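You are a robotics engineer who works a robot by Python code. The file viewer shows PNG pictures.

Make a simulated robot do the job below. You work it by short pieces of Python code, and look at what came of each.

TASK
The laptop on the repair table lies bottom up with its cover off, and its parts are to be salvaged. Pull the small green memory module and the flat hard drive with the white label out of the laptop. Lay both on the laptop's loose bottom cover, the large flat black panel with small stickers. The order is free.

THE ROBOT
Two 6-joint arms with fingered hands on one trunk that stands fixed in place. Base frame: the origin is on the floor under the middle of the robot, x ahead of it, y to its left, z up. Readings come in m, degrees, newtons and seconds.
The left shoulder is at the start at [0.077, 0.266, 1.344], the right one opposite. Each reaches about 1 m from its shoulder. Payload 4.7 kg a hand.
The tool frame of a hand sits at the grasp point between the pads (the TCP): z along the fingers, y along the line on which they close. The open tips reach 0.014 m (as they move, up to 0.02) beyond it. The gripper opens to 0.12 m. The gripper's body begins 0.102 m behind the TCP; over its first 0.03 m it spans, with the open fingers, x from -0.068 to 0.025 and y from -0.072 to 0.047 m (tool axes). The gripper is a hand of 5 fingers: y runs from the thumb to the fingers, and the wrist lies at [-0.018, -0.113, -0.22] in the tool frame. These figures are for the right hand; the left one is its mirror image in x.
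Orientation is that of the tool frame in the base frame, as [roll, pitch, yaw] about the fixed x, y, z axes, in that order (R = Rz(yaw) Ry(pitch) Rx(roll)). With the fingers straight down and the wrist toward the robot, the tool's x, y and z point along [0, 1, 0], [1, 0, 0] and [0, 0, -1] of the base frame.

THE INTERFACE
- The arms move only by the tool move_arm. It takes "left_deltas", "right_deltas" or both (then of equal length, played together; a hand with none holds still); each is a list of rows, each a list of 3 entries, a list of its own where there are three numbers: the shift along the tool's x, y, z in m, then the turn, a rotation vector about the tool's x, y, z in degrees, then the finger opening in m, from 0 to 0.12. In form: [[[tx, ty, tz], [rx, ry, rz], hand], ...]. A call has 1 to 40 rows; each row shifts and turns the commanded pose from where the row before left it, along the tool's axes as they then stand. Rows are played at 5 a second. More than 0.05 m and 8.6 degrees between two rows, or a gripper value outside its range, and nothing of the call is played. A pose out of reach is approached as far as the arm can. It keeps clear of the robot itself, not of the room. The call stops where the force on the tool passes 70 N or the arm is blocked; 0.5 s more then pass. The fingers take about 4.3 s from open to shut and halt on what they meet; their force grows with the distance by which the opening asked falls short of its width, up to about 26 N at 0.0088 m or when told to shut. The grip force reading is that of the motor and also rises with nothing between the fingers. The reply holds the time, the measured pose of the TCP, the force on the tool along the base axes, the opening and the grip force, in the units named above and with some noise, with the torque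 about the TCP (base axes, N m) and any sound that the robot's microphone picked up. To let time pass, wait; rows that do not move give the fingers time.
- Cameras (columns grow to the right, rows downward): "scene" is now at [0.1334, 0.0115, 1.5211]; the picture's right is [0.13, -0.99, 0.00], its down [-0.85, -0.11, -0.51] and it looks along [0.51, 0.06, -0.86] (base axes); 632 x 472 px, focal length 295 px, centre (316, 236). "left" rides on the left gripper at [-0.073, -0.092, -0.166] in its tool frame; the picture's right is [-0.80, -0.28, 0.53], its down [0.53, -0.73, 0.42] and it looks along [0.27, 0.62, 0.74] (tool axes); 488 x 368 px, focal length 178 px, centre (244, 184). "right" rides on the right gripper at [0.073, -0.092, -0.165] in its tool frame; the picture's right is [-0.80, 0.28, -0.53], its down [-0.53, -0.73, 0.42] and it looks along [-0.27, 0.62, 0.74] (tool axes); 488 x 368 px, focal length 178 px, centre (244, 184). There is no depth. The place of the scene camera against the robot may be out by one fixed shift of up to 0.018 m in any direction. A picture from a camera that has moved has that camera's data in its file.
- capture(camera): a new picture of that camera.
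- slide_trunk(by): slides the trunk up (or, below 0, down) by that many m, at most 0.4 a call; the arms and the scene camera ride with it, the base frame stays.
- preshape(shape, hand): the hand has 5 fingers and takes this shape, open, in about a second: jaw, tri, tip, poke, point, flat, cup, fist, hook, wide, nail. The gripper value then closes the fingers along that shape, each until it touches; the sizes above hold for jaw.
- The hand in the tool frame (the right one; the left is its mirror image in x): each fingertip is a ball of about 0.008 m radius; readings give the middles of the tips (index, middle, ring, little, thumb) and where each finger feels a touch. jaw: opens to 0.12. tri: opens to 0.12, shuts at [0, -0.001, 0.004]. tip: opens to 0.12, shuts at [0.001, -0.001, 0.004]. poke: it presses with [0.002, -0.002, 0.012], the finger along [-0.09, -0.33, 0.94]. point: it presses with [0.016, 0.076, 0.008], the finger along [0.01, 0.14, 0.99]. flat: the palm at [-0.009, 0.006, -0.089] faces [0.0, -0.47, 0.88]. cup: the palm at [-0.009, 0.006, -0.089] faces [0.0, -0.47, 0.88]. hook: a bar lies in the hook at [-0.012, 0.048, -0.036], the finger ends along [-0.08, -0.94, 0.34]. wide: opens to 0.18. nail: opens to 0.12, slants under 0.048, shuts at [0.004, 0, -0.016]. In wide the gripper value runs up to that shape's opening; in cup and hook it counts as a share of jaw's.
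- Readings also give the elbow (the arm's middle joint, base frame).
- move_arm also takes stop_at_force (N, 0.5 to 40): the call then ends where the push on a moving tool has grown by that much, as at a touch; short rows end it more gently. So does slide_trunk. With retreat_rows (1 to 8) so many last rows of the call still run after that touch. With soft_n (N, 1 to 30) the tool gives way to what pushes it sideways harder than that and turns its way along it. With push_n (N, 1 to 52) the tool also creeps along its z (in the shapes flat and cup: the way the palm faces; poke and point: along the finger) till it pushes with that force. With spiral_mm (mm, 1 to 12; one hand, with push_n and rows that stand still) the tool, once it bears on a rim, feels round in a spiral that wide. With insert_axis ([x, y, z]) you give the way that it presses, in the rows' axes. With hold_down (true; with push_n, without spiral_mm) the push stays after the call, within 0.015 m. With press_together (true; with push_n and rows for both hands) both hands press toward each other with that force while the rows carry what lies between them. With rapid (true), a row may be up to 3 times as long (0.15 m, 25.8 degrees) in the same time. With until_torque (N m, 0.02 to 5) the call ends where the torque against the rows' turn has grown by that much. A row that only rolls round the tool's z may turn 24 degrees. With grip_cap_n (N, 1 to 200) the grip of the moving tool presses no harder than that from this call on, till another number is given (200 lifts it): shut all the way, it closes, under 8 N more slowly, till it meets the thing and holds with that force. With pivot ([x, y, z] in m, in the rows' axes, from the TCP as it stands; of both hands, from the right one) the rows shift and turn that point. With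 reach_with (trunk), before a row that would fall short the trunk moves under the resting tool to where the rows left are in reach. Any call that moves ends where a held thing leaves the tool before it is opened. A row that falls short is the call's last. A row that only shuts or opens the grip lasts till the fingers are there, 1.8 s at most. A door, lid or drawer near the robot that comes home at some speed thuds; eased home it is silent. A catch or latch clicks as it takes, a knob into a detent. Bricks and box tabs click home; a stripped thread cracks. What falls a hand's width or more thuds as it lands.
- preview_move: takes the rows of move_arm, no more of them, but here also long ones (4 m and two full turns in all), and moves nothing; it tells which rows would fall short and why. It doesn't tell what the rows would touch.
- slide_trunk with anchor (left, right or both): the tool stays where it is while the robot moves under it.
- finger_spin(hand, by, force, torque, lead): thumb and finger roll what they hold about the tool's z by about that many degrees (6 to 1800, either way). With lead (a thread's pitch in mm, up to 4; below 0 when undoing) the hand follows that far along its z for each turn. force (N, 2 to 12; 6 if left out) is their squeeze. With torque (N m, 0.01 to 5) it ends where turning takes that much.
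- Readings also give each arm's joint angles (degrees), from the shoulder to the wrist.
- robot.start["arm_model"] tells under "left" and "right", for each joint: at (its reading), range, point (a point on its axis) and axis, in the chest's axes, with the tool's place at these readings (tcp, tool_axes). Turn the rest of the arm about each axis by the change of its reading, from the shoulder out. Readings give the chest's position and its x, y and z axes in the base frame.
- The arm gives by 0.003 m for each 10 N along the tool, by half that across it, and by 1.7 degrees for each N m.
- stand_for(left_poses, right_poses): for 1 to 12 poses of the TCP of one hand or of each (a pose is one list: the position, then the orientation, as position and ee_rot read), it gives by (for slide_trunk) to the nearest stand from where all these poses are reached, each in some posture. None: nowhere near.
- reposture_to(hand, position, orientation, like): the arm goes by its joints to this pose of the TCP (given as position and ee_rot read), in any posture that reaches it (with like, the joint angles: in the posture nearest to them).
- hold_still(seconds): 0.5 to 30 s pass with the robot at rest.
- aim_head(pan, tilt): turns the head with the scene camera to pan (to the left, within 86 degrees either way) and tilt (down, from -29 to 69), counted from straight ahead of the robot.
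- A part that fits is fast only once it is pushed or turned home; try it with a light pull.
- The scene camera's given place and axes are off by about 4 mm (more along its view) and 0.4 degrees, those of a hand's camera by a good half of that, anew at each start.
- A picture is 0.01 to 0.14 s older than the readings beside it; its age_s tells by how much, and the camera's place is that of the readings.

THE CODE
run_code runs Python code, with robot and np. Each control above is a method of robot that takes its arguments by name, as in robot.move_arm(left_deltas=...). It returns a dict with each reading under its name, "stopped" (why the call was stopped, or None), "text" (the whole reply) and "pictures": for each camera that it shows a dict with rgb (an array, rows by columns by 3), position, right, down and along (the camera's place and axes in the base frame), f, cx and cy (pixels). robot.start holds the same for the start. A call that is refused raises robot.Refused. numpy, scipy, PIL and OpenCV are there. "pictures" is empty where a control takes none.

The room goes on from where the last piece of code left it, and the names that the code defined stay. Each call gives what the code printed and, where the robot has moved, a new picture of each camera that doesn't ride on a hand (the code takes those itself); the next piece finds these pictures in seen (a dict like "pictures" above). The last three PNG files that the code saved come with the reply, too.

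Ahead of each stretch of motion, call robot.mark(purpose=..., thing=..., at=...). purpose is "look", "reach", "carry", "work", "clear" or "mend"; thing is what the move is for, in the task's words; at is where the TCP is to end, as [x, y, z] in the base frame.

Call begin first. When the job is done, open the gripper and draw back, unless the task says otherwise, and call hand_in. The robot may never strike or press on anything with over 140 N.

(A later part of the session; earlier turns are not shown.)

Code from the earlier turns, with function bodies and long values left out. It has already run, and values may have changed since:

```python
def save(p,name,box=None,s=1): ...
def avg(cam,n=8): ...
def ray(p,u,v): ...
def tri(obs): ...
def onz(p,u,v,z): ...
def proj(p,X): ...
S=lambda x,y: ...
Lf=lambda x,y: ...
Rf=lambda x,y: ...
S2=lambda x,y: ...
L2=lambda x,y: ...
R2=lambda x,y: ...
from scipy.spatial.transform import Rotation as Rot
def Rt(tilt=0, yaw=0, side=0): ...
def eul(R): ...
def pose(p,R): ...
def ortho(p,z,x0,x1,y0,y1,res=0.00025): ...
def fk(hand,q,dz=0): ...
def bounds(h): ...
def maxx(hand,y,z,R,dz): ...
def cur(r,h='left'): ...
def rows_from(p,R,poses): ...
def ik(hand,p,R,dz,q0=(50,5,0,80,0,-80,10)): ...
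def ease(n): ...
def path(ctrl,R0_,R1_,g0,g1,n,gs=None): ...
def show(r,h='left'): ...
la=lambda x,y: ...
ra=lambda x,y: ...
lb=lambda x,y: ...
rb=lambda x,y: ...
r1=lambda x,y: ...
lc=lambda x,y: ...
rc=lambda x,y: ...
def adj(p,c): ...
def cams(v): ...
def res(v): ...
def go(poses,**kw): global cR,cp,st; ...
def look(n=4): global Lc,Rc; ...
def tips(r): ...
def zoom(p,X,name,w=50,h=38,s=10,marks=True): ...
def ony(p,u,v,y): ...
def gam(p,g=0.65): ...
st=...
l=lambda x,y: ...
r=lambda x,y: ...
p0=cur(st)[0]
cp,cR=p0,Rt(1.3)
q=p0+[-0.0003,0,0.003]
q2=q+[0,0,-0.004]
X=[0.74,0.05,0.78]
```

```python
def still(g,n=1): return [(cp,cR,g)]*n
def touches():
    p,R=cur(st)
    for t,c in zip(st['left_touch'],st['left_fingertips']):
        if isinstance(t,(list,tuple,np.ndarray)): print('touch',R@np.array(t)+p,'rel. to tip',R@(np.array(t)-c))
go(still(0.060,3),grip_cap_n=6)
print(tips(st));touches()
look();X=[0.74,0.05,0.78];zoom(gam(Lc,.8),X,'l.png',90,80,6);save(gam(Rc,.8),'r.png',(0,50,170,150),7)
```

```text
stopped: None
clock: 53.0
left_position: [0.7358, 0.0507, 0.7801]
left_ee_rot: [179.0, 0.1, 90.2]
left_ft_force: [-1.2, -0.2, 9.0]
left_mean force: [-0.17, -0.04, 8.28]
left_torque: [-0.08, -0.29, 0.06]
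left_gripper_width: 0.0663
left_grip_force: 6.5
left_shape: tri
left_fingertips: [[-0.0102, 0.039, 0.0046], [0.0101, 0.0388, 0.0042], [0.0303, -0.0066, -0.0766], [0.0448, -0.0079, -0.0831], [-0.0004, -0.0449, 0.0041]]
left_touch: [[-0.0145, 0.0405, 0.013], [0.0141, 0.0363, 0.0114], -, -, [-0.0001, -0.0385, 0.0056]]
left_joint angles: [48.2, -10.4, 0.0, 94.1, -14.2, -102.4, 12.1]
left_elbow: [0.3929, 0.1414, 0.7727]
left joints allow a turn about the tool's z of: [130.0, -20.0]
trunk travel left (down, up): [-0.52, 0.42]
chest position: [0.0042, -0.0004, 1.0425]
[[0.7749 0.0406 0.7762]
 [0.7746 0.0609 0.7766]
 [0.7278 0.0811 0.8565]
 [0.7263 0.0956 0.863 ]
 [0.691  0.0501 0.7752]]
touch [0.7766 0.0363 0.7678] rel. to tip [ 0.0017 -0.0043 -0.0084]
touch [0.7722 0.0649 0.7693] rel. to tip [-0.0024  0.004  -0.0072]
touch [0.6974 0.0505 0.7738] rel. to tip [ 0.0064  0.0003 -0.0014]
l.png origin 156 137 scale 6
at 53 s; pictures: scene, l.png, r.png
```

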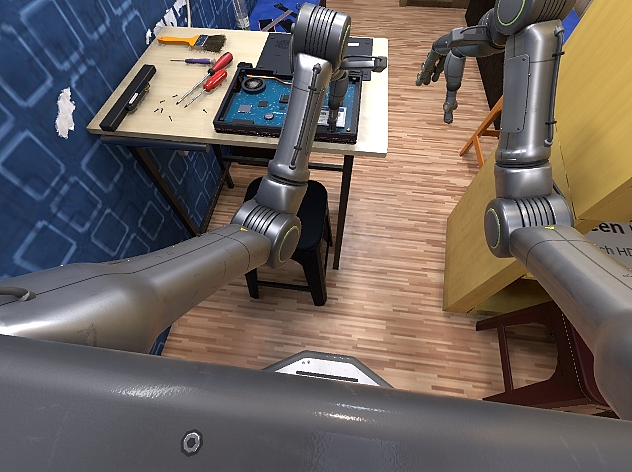

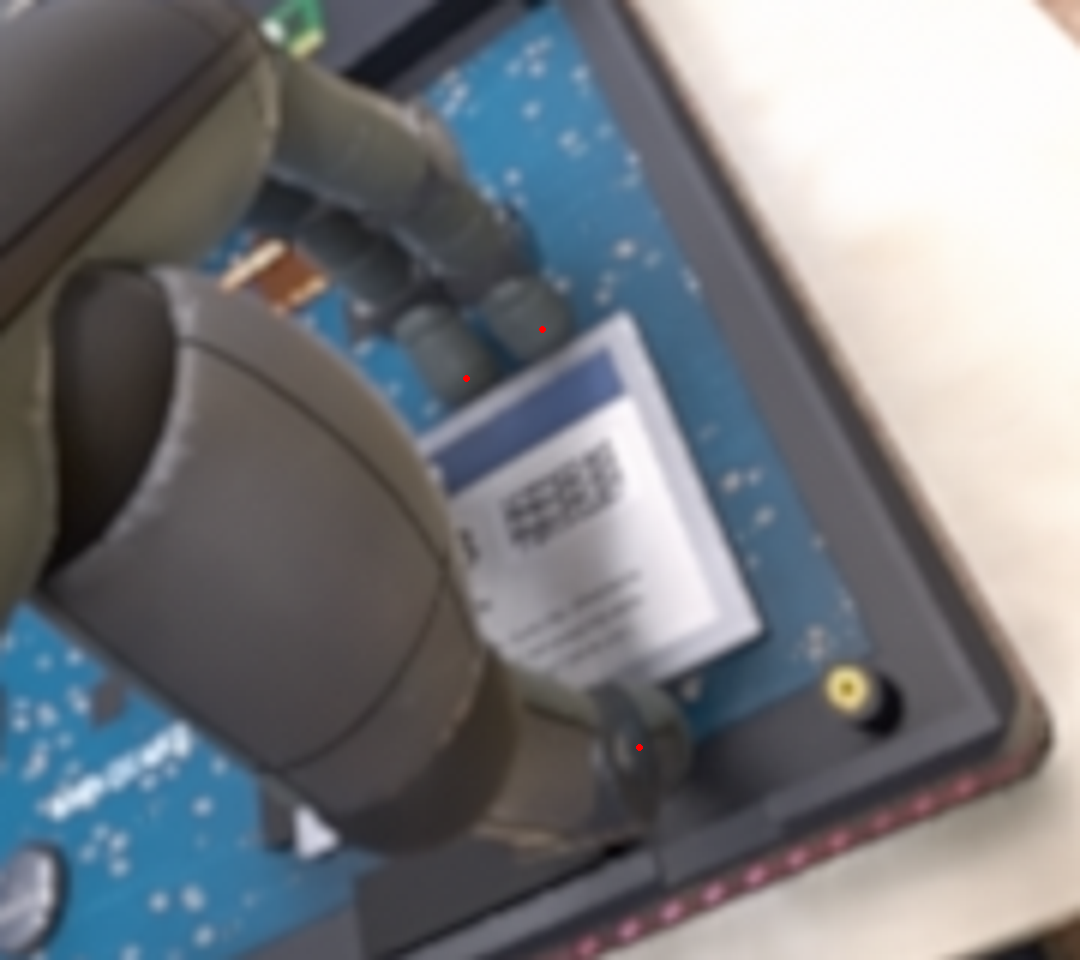

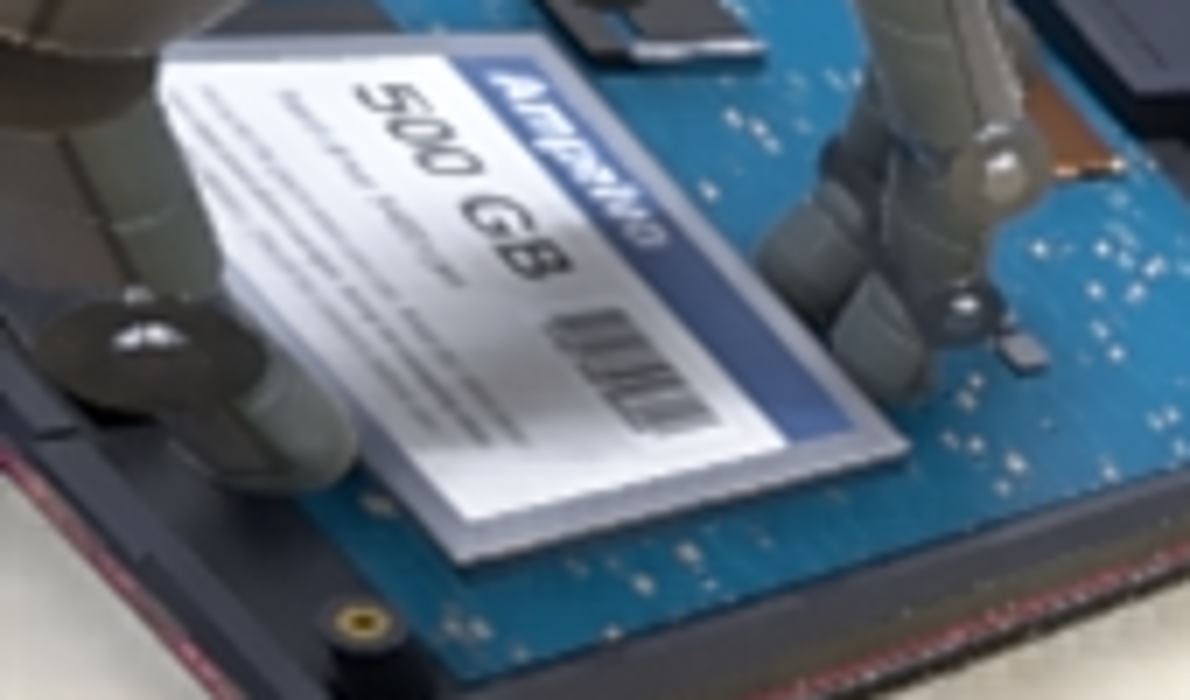

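```python
robot.mark(purpose='work',thing='flat hard drive with the white label',at=[0.736,0.0505,0.79])
go(still(0.058,3),grip_cap_n=14)
print(tips(st));touches()
```

```text
stopped: None
clock: 53.8
left_position: [0.7363, 0.0493, 0.7811]
left_ee_rot: [179.1, 0.1, 90.1]
left_ft_force: [-1.1, 1.0, 8.9]
left_mean force: [-1.88, 0.45, 8.98]
left_torque: [-0.02, -0.21, 0.03]
left_gripper_width: 0.0634
left_grip_force: 13.9
left_shape: tri
left_fingertips: [[-0.0099, 0.038, 0.0054], [0.0104, 0.037, 0.0048], [0.0304, -0.0047, -0.0782], [0.0431, -0.0065, -0.0839], [-0.0001, -0.0434, 0.0038]]
left_touch: [[-0.013, 0.0355, 0.0093], [0.0117, 0.0328, 0.0088], -, -, [-0.0003, -0.0379, 0.0057]]
left_joint angles: [48.2, -10.3, 0.0, 94.1, -14.1, -102.5, 12.1]
left_elbow: [0.3907, 0.1429, 0.7747]
left joints allow a turn about the tool's z of: [130.0, -20.0]
trunk travel left (down, up): [-0.52, 0.42]
chest position: [0.0041, -0.0004, 1.0425]
[[0.7744 0.0395 0.7763]
 [0.7734 0.0598 0.7769]
 [0.7303 0.0798 0.8592]
 [0.7284 0.0925 0.8648]
 [0.693  0.0491 0.7766]]
touch [0.772  0.0363 0.7724] rel. to tip [-0.0024 -0.0031 -0.0039]
touch [0.7692 0.061  0.7728] rel. to tip [-0.0041  0.0013 -0.0041]
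touch [0.6985 0.0489 0.7748] rel. to tip [ 0.0055 -0.0002 -0.0018]
at 54 s; pictures: scene
```

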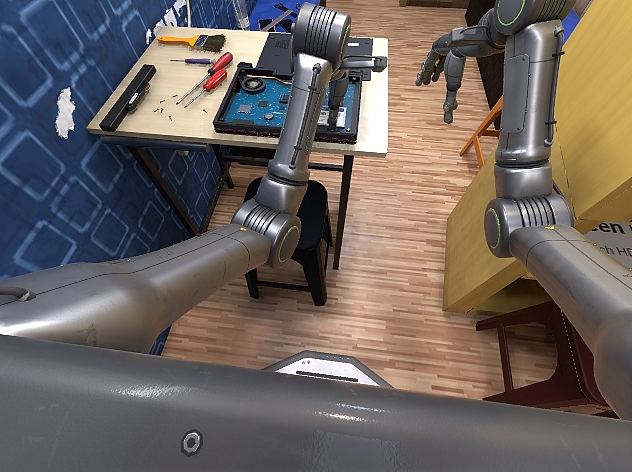

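```python
p1=cp.copy();Rq=cR
go([(p1+[0,0,d],Rq,0.058) for d in (0.0015,0.003,0.0045,0.006,0.007,0.008)])
print(tips(st));touches()
if st['left_gripper_width']>0.0615 and 'heard' not in st['text']:
    p1=cp.copy()
    go([(p1+[0,0,d],Rq,0.058) for d in (0.001,0.002,0.003,0.004)],stop_at_force=12)
    print(tips(st));touches()
look();X=[0.74,0.05,0.78];zoom(gam(Lc,.8),X,'l.png',90,80,6);save(gam(Rc,.8),'r.png',(0,50,170,150),7)
```

```text
stopped: None
clock: 55.7
left_position: [0.7362, 0.0482, 0.7874]
left_ee_rot: [179.5, 0.0, 90.0]
left_ft_force: [-0.5, 0.1, 4.7]
left_torque: [0.0, 0.07, 0.04]
left_gripper_width: 0.0505
left_grip_force: 2.3
left_shape: tri
left_fingertips: [[-0.0104, 0.0305, 0.0047], [0.0108, 0.0338, 0.0041], [0.0301, -0.0066, -0.0754], [0.044, -0.0067, -0.0817], [0.0002, -0.0356, 0.0032]]
left_touch: [[-0.0111, 0.0311, 0.013], [0.0052, 0.0318, 0.0131], -, -, [0.003, -0.0369, 0.0133]]
left_joint angles: [49.1, -10.1, 0.0, 93.9, -13.7, -103.6, 12.3]
left_elbow: [0.3958, 0.1437, 0.7784]
left joints allow a turn about the tool's z of: [140.0, -20.0]
trunk travel left (down, up): [-0.52, 0.42]
chest position: [0.0046, -0.0004, 1.0425]
[[0.7667 0.0378 0.783 ]
 [0.77   0.059  0.7836]
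 [0.7289 0.0783 0.8627]
 [0.7288 0.0922 0.869 ]
 [0.7006 0.0484 0.7839]]
touch [0.7674 0.0371 0.7747] rel. to tip [ 0.0007 -0.0007 -0.0083]
touch [0.7681 0.0534 0.7746] rel. to tip [-0.0019 -0.0056 -0.009 ]
touch [0.6994 0.0512 0.7738] rel. to tip [-0.0012  0.0028 -0.0101]
l.png origin 158 138 scale 6
at 56 s; pictures: scene, l.png, r.png
```

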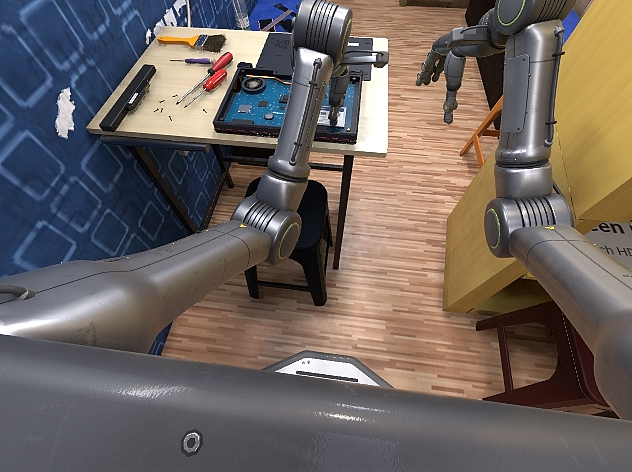

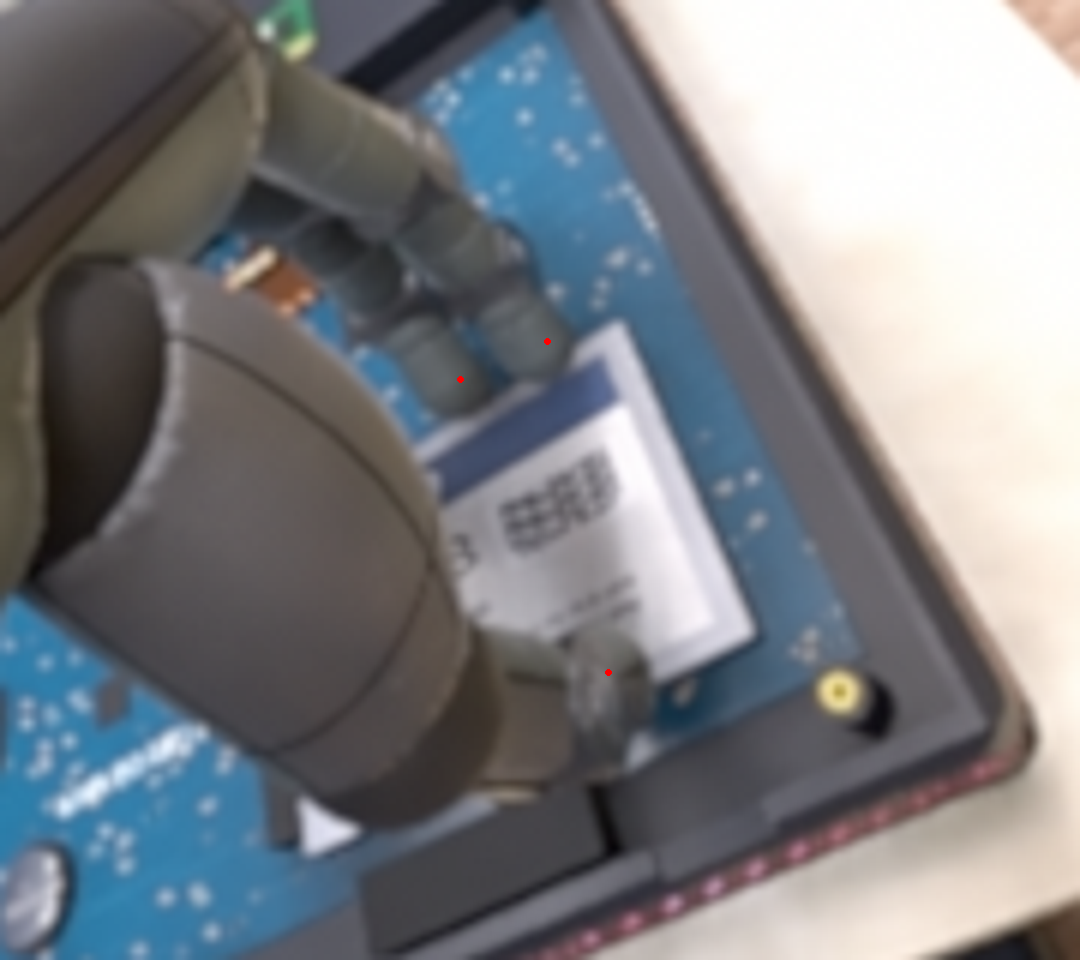

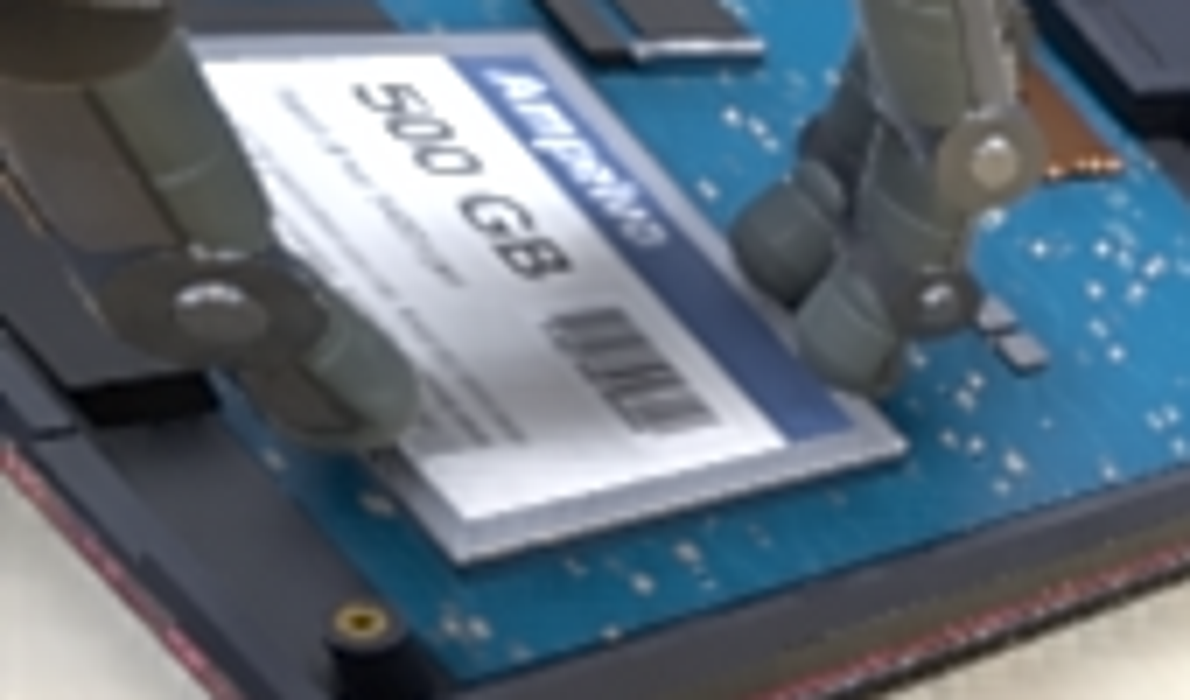

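```python
robot.mark(purpose='mend',thing='flat hard drive with the white label',at=[0.736,0.049,0.786])
Rq=Rot.from_euler('y',-0.7,degrees=True).as_matrix()@cR
p1=cp.copy()
go([(p1+[0,0,-0.0015],Rq,0.058),(p1+[0,0,-0.003],Rq,0.058)][:0] or [(p1+[0,0,-0.0015],Rq,0.0505),(p1+[0,0,-0.003],Rq,0.0505)],grip_cap_n=3)
print(tips(st));touches()
go(still(0.042,3),grip_cap_n=7.5)
print(tips(st));touches()
look();X=[0.74,0.05,0.78];zoom(gam(Lc,.8),X,'l.png',90,80,6);save(gam(Rc,.8),'r.png',(0,50,170,150),7)
```

```text
stopped: None
clock: 56.8
left_position: [0.7364, 0.0485, 0.7869]
left_ee_rot: [179.2, 0.0, 90.1]
left_ft_force: [-1.0, 0.1, 9.9]
left_torque: [0.02, 0.28, 0.03]
left_gripper_width: 0.0525
left_grip_force: 2.7
left_shape: tri
left_fingertips: [[-0.01, 0.033, 0.0039], [0.0092, 0.0338, 0.0038], [0.0299, -0.0089, -0.0664], [0.043, -0.01, -0.0734], [0.0002, -0.0356, 0.0032]]
left_touch: [[-0.0104, 0.0319, 0.0113], [0.0085, 0.0319, 0.013], -, -, [0.0013, -0.0357, 0.0122]]
left_joint angles: [49.0, -10.2, 0.0, 93.9, -13.9, -103.2, 12.2]
left_elbow: [0.3928, 0.1397, 0.7781]
left joints allow a turn about the tool's z of: [140.0, -10.0]
trunk travel left (down, up): [-0.52, 0.42]
chest position: [0.004, -0.0005, 1.0426]
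[[0.7695 0.0386 0.7835]
 [0.7702 0.0578 0.7836]
 [0.7265 0.0784 0.8532]
 [0.7253 0.0915 0.8602]
 [0.7008 0.0486 0.7832]]
touch [0.7685 0.0382 0.776 ] rel. to tip [-0.001  -0.0004 -0.0074]
touch [0.7685 0.0571 0.7743] rel. to tip [-0.0018 -0.0007 -0.0092]
touch [0.7009 0.0497 0.7742] rel. to tip [ 0.      0.0011 -0.009 ]
stopped: None
clock: 58.0
left_position: [0.7363, 0.0484, 0.7871]
left_ee_rot: [179.2, 0.1, 90.0]
left_ft_force: [-1.8, -0.9, 11.0]
left_mean force: [-1.83, -0.54, 10.91]
left_torque: [-0.01, 0.22, 0.05]
left_gripper_width: 0.0507
left_grip_force: 7.3
left_shape: tri
left_fingertips: [[-0.0097, 0.0309, 0.0053], [0.0103, 0.035, 0.0051], [0.0299, -0.006, -0.0771], [0.044, -0.0069, -0.0846], [0.0002, -0.0356, 0.0032]]
left_touch: [[-0.0115, 0.0319, 0.0133], [0.0062, 0.0316, 0.0132], -, -, [0.0017, -0.0368, 0.0121]]
left_joint angles: [49.0, -10.2, 0.0, 94.0, -13.9, -103.2, 12.2]
left_elbow: [0.395, 0.144, 0.7781]
left joints allow a turn about the tool's z of: [140.0, -10.0]
trunk travel left (down, up): [-0.52, 0.42]
chest position: [0.0046, -0.001, 1.0434]
[[0.7673 0.0387 0.7822]
 [0.7714 0.0587 0.7825]
 [0.7292 0.0784 0.8641]
 [0.7282 0.0925 0.8715]
 [0.7007 0.0486 0.7834]]
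touch [0.7684 0.0369 0.7743] rel. to tip [ 0.0011 -0.0018 -0.008 ]
touch [0.7681 0.0546 0.7743] rel. to tip [-0.0033 -0.0041 -0.0081]
touch [0.6997 0.0501 0.7745] rel. to tip [-0.0011  0.0015 -0.0089]
l.png origin 158 139 scale 6
at 58 s; pictures: scene, l.png, r.png
```

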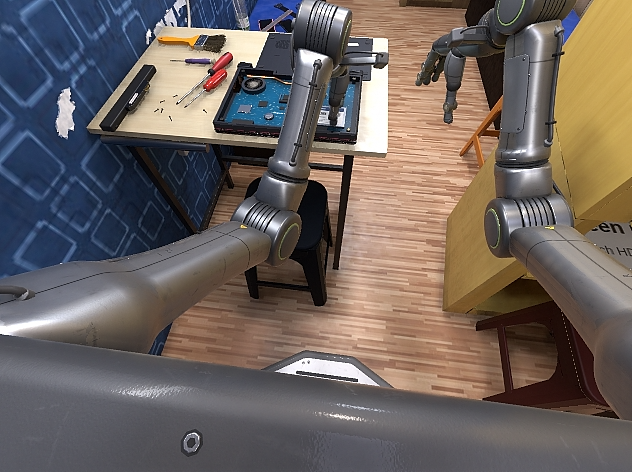

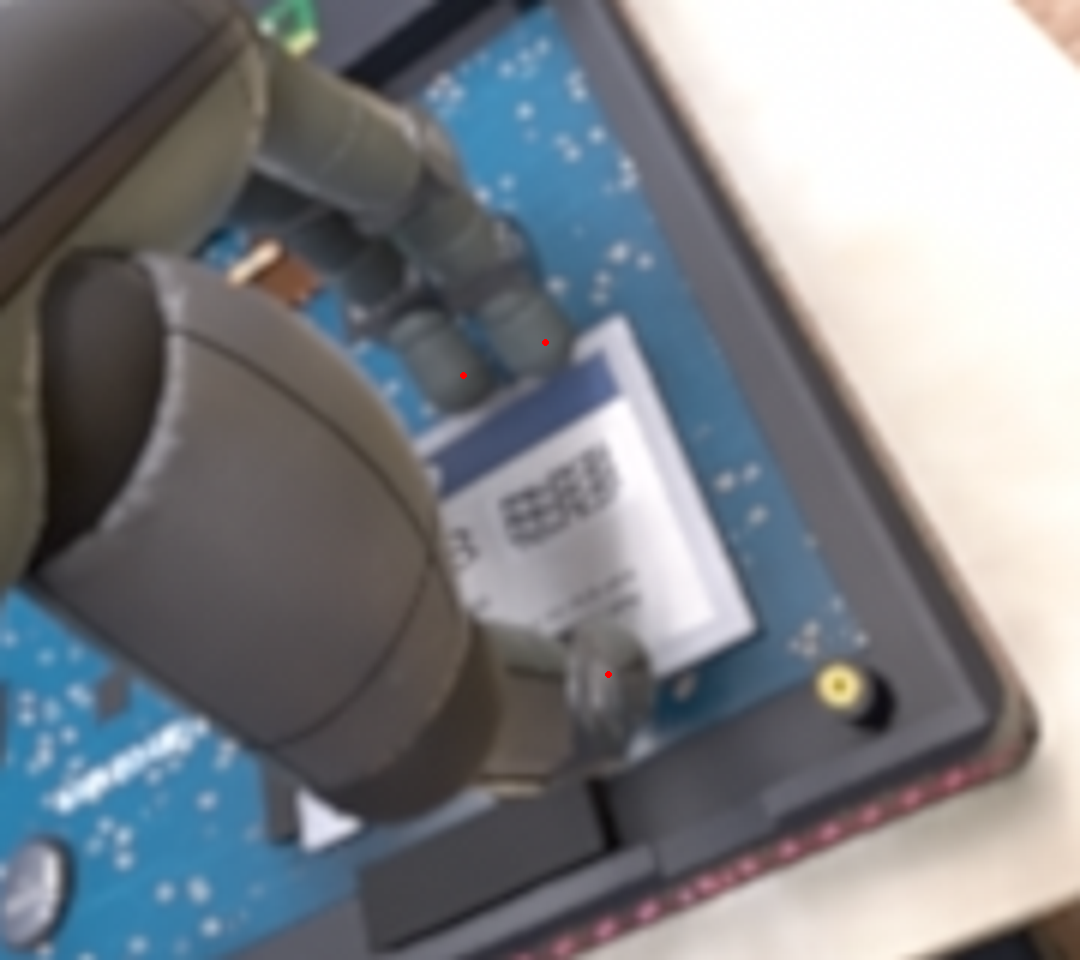

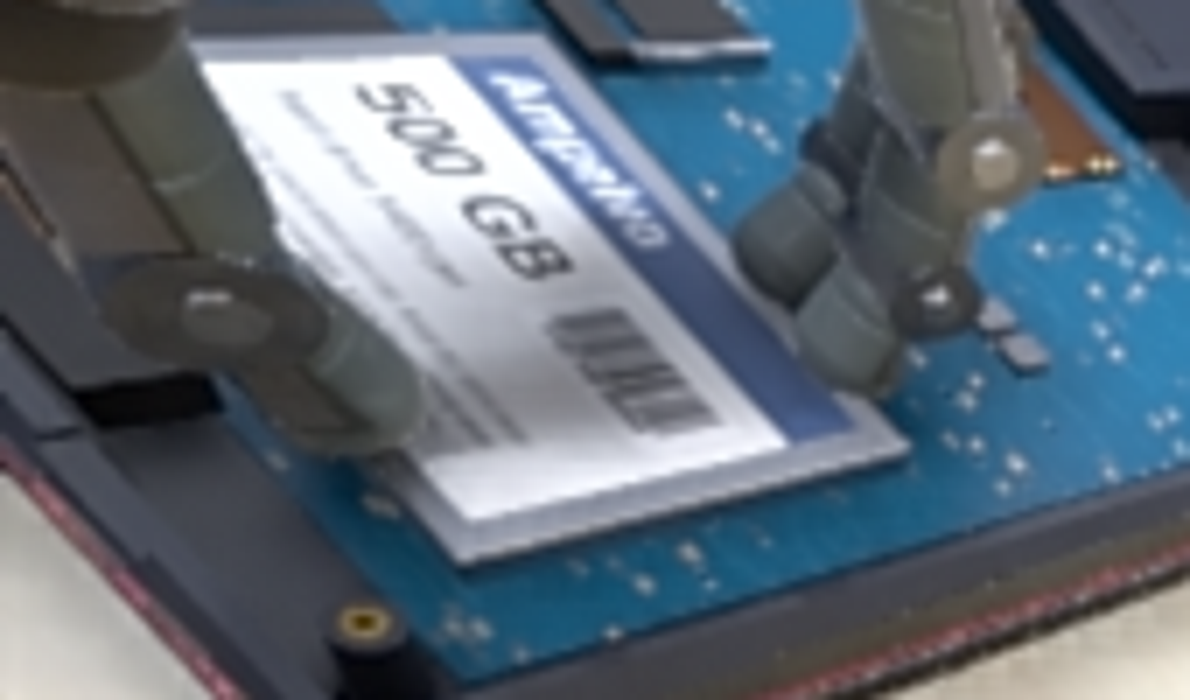

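```python
robot.mark(purpose='work',thing='flat hard drive with the white label',at=[0.736,0.049,0.792])
go(still(0.038,3),grip_cap_n=18)
print(tips(st));touches()
if st['left_gripper_width']>0.046 and st['left_grip_force']>12:
    p1=cp.copy();Rq=cR
    go([(p1+[0,0,d],Rq,0.038) for d in (0.0015,0.003,0.0045,0.006)])
    print(tips(st));touches()
look();X=[0.74,0.05,0.78];zoom(gam(Lc,.8),X,'l.png',90,80,6);save(gam(Rc,.8),'r.png',(0,50,170,150),7)
```

```text
stopped: None
clock: 58.8
left_position: [0.7362, 0.0483, 0.787]
left_ee_rot: [179.2, 0.0, 90.1]
left_ft_force: [-0.3, 0.3, 10.7]
left_mean force: [-1.98, -0.82, 10.93]
left_torque: [0.02, 0.24, 0.13]
left_gripper_width: 0.0494
left_grip_force: 17.8
left_shape: tri
left_fingertips: [[-0.0095, 0.0312, 0.0049], [0.0103, 0.035, 0.0051], [0.0299, -0.006, -0.0771], [0.044, -0.0069, -0.0846], [0.0002, -0.0354, 0.0025]]
left_touch: [[-0.0142, 0.0319, 0.0142], [0.0055, 0.0318, 0.0136], -, -, [0.0036, -0.0372, 0.0131]]
left_joint angles: [49.0, -10.3, 0.0, 94.0, -14.0, -103.3, 12.2]
left_elbow: [0.395, 0.144, 0.7781]
left joints allow a turn about the tool's z of: [140.0, -10.0]
trunk travel left (down, up): [-0.52, 0.42]
chest position: [0.0048, -0.001, 1.0434]
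[[0.7675 0.0389 0.7825]
 [0.7712 0.0587 0.7824]
 [0.7291 0.0782 0.864 ]
 [0.728  0.0923 0.8715]
 [0.7008 0.0484 0.784 ]]
touch [0.7683 0.0342 0.7732] rel. to tip [ 0.0008 -0.0047 -0.0093]
touch [0.7682 0.0539 0.7738] rel. to tip [-0.0031 -0.0048 -0.0085]
touch [0.6992 0.0518 0.7734] rel. to tip [-0.0017  0.0034 -0.0106]
stopped: None
clock: 59.9
left_position: [0.7361, 0.0486, 0.7872]
left_ee_rot: [179.3, -0.1, 90.1]
left_ft_force: [-2.3, -2.6, -1.0]
left_torque: [-0.02, 0.1, 0.03]
left_gripper_width: 0.0491
left_grip_force: 17.9
left_shape: tri
left_fingertips: [[-0.0095, 0.0312, 0.0049], [0.0103, 0.035, 0.0051], [0.0299, -0.006, -0.0771], [0.044, -0.0069, -0.0846], [0.0002, -0.0354, 0.0025]]
left_touch: [[-0.0143, 0.0315, 0.0141], [0.0057, 0.0326, 0.0147], -, -, [0.004, -0.0367, 0.013]]
left_joint angles: [49.0, -10.2, 0.0, 94.2, -14.0, -103.6, 12.1]
left_elbow: [0.395, 0.144, 0.7781]
left joints allow a turn about the tool's z of: [120.0, -20.0]
trunk travel left (down, up): [-0.52, 0.42]
chest position: [0.0056, -0.0012, 1.0433]
[[0.7674 0.0392 0.7827]
 [0.7711 0.059  0.7825]
 [0.7291 0.0784 0.8643]
 [0.7281 0.0924 0.8718]
 [0.7007 0.0487 0.7843]]
touch [0.7678 0.0344 0.7735] rel. to tip [ 0.0004 -0.0048 -0.0092]
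touch [0.7689 0.0544 0.7729] rel. to tip [-0.0023 -0.0046 -0.0096]
touch [0.6996 0.0526 0.7738] rel. to tip [-0.0012  0.0038 -0.0105]
l.png origin 158 139 scale 6
at 60 s; pictures: scene, l.png, r.png
```

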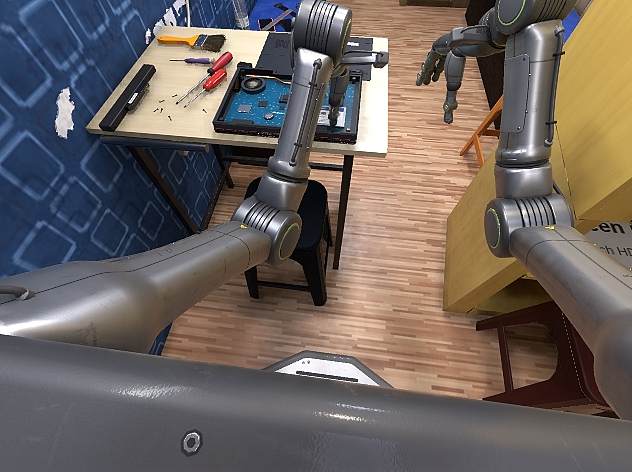

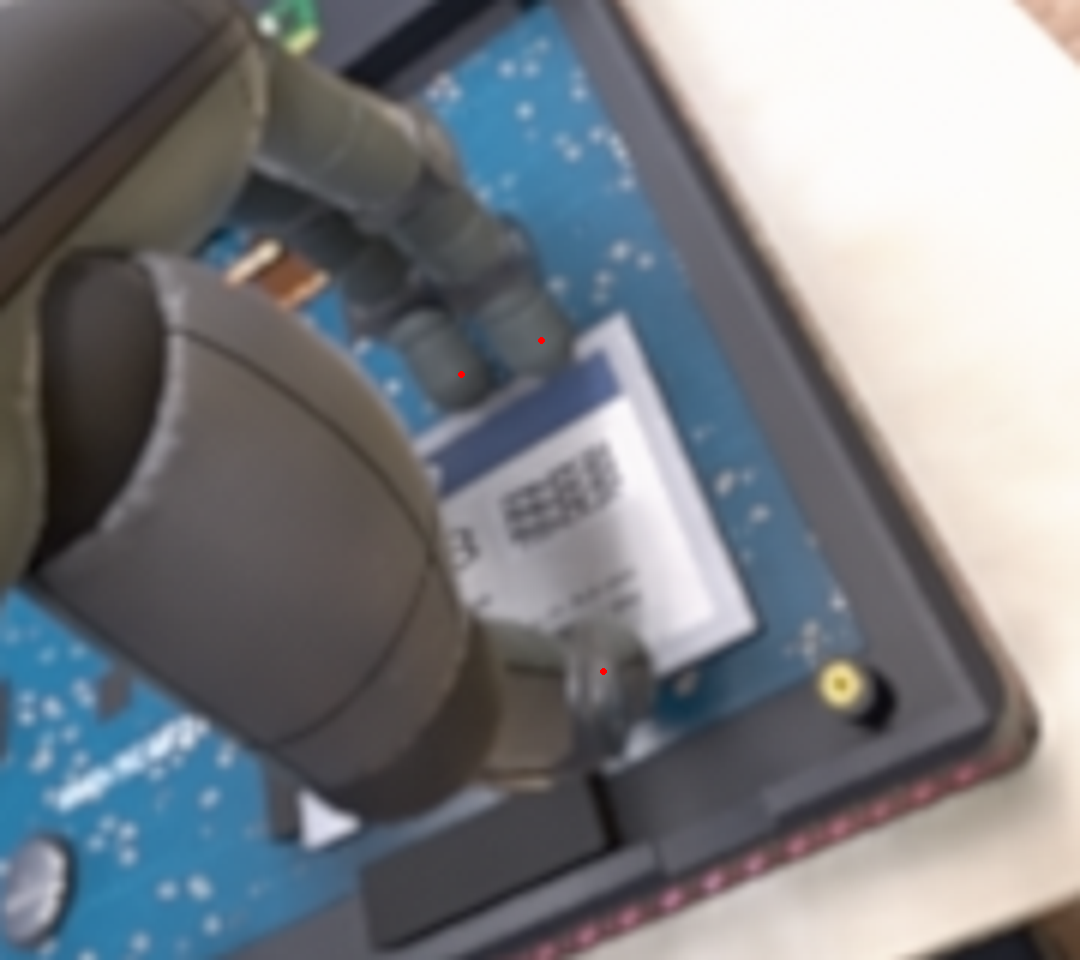

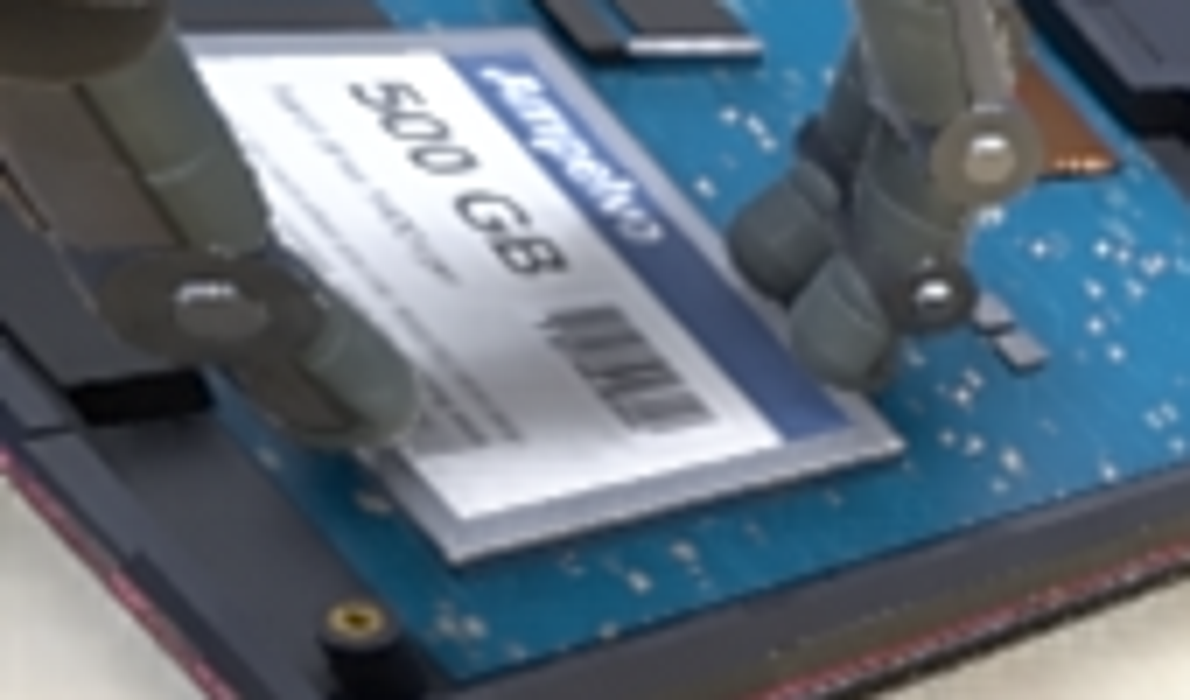

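```python
p1=cp.copy();Rq=cR
go([(p1+[-0.0001*i,-0.0001*i,d],Rq,0.036) for i,d in enumerate((0.0004,0.001,0.0017,0.0024,0.0031,0.0038))],stop_at_force=12,grip_cap_n=24)
print(tips(st));touches()
look();X=[0.74,0.05,0.78];zoom(gam(Lc,.8),X,'l.png',90,80,6);save(gam(Rc,.8),'r.png',(0,30,170,190),6)
```

```text
stopped: None
clock: 61.4
left_position: [0.7366, 0.0483, 0.7874]
left_ee_rot: [179.3, -0.1, 90.1]
left_ft_force: [-1.0, -1.2, -9.0]
left_torque: [-0.06, -0.08, 0.03]
left_gripper_width: 0.0458
left_grip_force: 24.1
left_shape: tri
left_fingertips: [[-0.0103, 0.0308, 0.0049], [0.0103, 0.035, 0.0051], [0.0301, -0.0051, -0.0774], [0.044, -0.0069, -0.0846], [-0.0001, -0.0346, 0.0044]]
left_touch: [[-0.0148, 0.0323, 0.0141], [0.006, 0.0316, 0.0134], -, -, [0.0068, -0.0366, 0.0127]]
left_joint angles: [49.0, -10.3, 0.0, 94.3, -14.0, -103.6, 12.1]
left_elbow: [0.3941, 0.1431, 0.7782]
left joints allow a turn about the tool's z of: [120.0, -20.0]
trunk travel left (down, up): [-0.52, 0.42]
chest position: [0.0071, -0.0003, 1.0442]
[[0.7675 0.0381 0.7829]
 [0.7716 0.0587 0.7827]
 [0.7305 0.0783 0.8648]
 [0.7286 0.0921 0.872 ]
 [0.7021 0.0481 0.7826]]
touch [0.7691 0.0336 0.7737] rel. to tip [ 0.0016 -0.0045 -0.0092]
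touch [0.7684 0.0544 0.7744] rel. to tip [-0.0033 -0.0043 -0.0083]
touch [0.7001 0.0551 0.7743] rel. to tip [-0.0019  0.0069 -0.0083]
l.png origin 159 141 scale 6
at 61 s; pictures: scene, l.png, r.png
```

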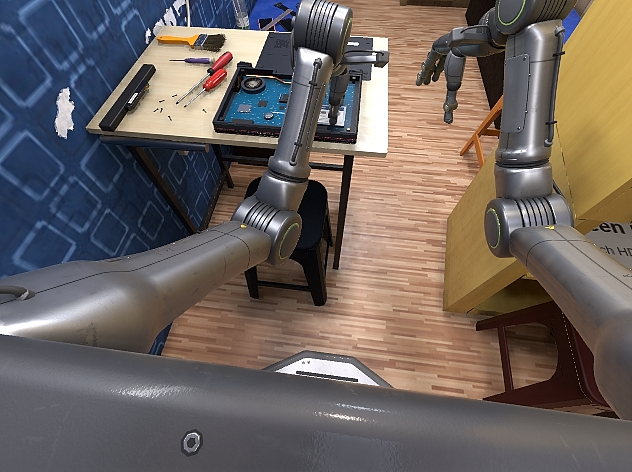

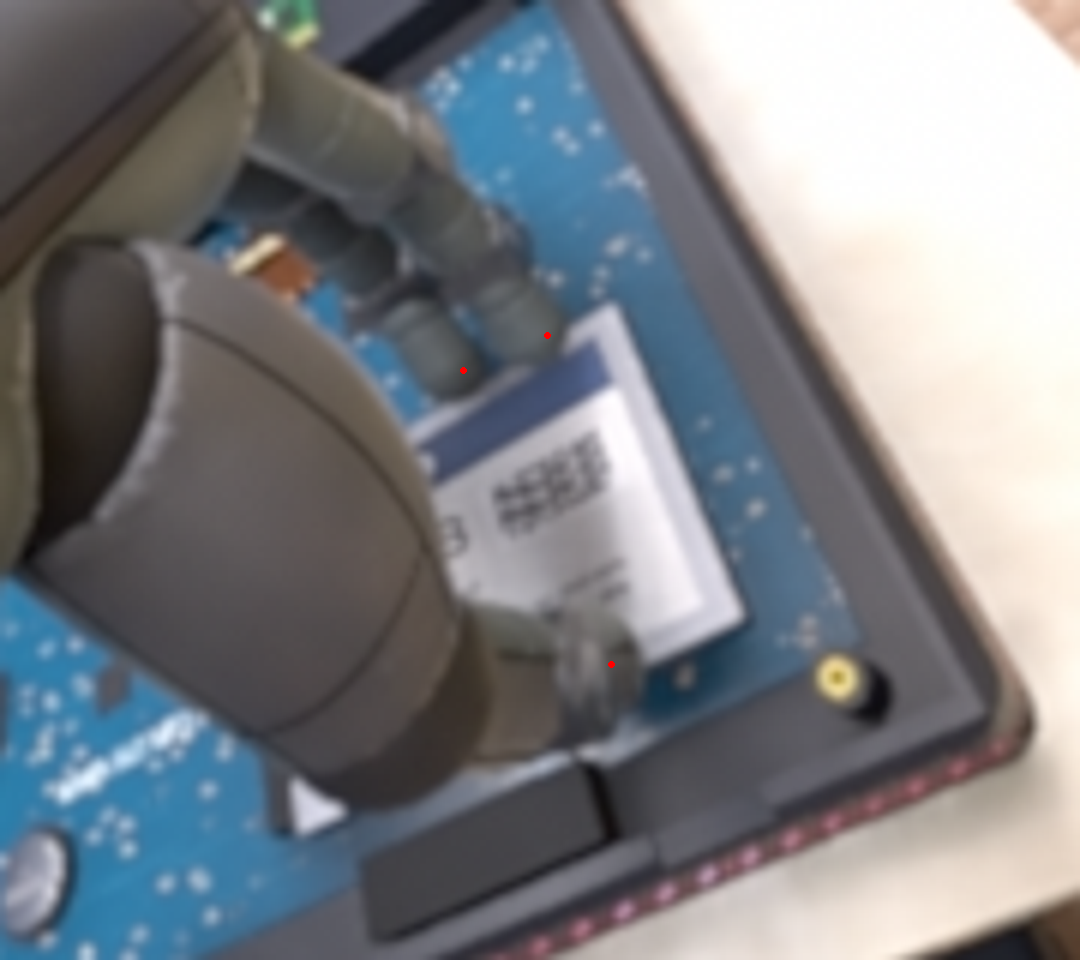

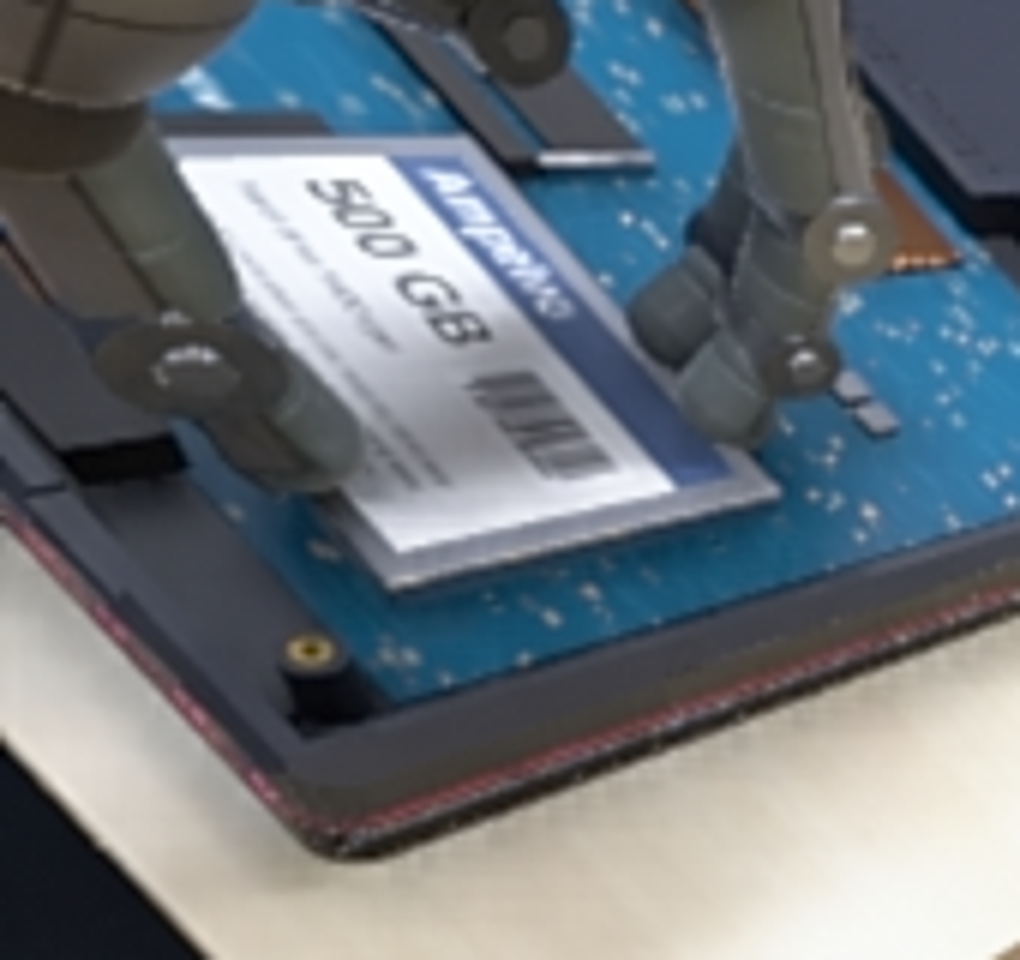

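```python
p1=cp.copy();Rq=cR
go([(p1+[0,0,d],Rq,0.036) for d in (0.0006,0.0012,0.0018,0.0024)],stop_at_force=14)
print(tips(st));touches()
look();X=[0.74,0.05,0.78];zoom(gam(Lc,.8),X,'l.png',90,80,6);save(gam(Rc,.8),'r.png',(0,30,170,190),6)
```

```text
stopped: None
clock: 62.4
left_position: [0.7359, 0.0485, 0.7924]
left_ee_rot: [179.1, 0.1, 90.0]
left_ft_force: [0.2, -0.8, -1.4]
left_torque: [0.0, 0.03, 0.06]
left_gripper_width: 0.0461
left_grip_force: 24.2
left_shape: tri
left_fingertips: [[-0.0101, 0.0321, 0.0048], [0.0102, 0.0344, 0.0053], [0.0301, -0.0051, -0.0774], [0.044, -0.0069, -0.0846], [0.0007, -0.0335, 0.0027]]
left_touch: [[-0.0149, 0.0327, 0.0141], [0.0088, 0.0328, 0.0132], -, -, [0.0072, -0.0363, 0.0133]]
left_joint angles: [49.4, -10.1, 0.0, 94.5, -13.8, -104.0, 12.2]
left_elbow: [0.4001, 0.1437, 0.7833]
left joints allow a turn about the tool's z of: [120.0, -20.0]
trunk travel left (down, up): [-0.52, 0.42]
chest position: [0.0066, -0.0004, 1.0443]
[[0.7681 0.0384 0.7881]
 [0.7704 0.0587 0.7876]
 [0.7296 0.0787 0.8697]
 [0.7277 0.0926 0.8768]
 [0.7024 0.0492 0.7892]]
touch [0.7688 0.0336 0.7788] rel. to tip [ 0.0007 -0.0048 -0.0093]
touch [0.7689 0.0573 0.7797] rel. to tip [-0.0015 -0.0014 -0.0079]
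touch [0.6998 0.0557 0.7785] rel. to tip [-0.0026  0.0065 -0.0107]
l.png origin 161 140 scale 6
at 62 s; pictures: scene, l.png, r.png
```

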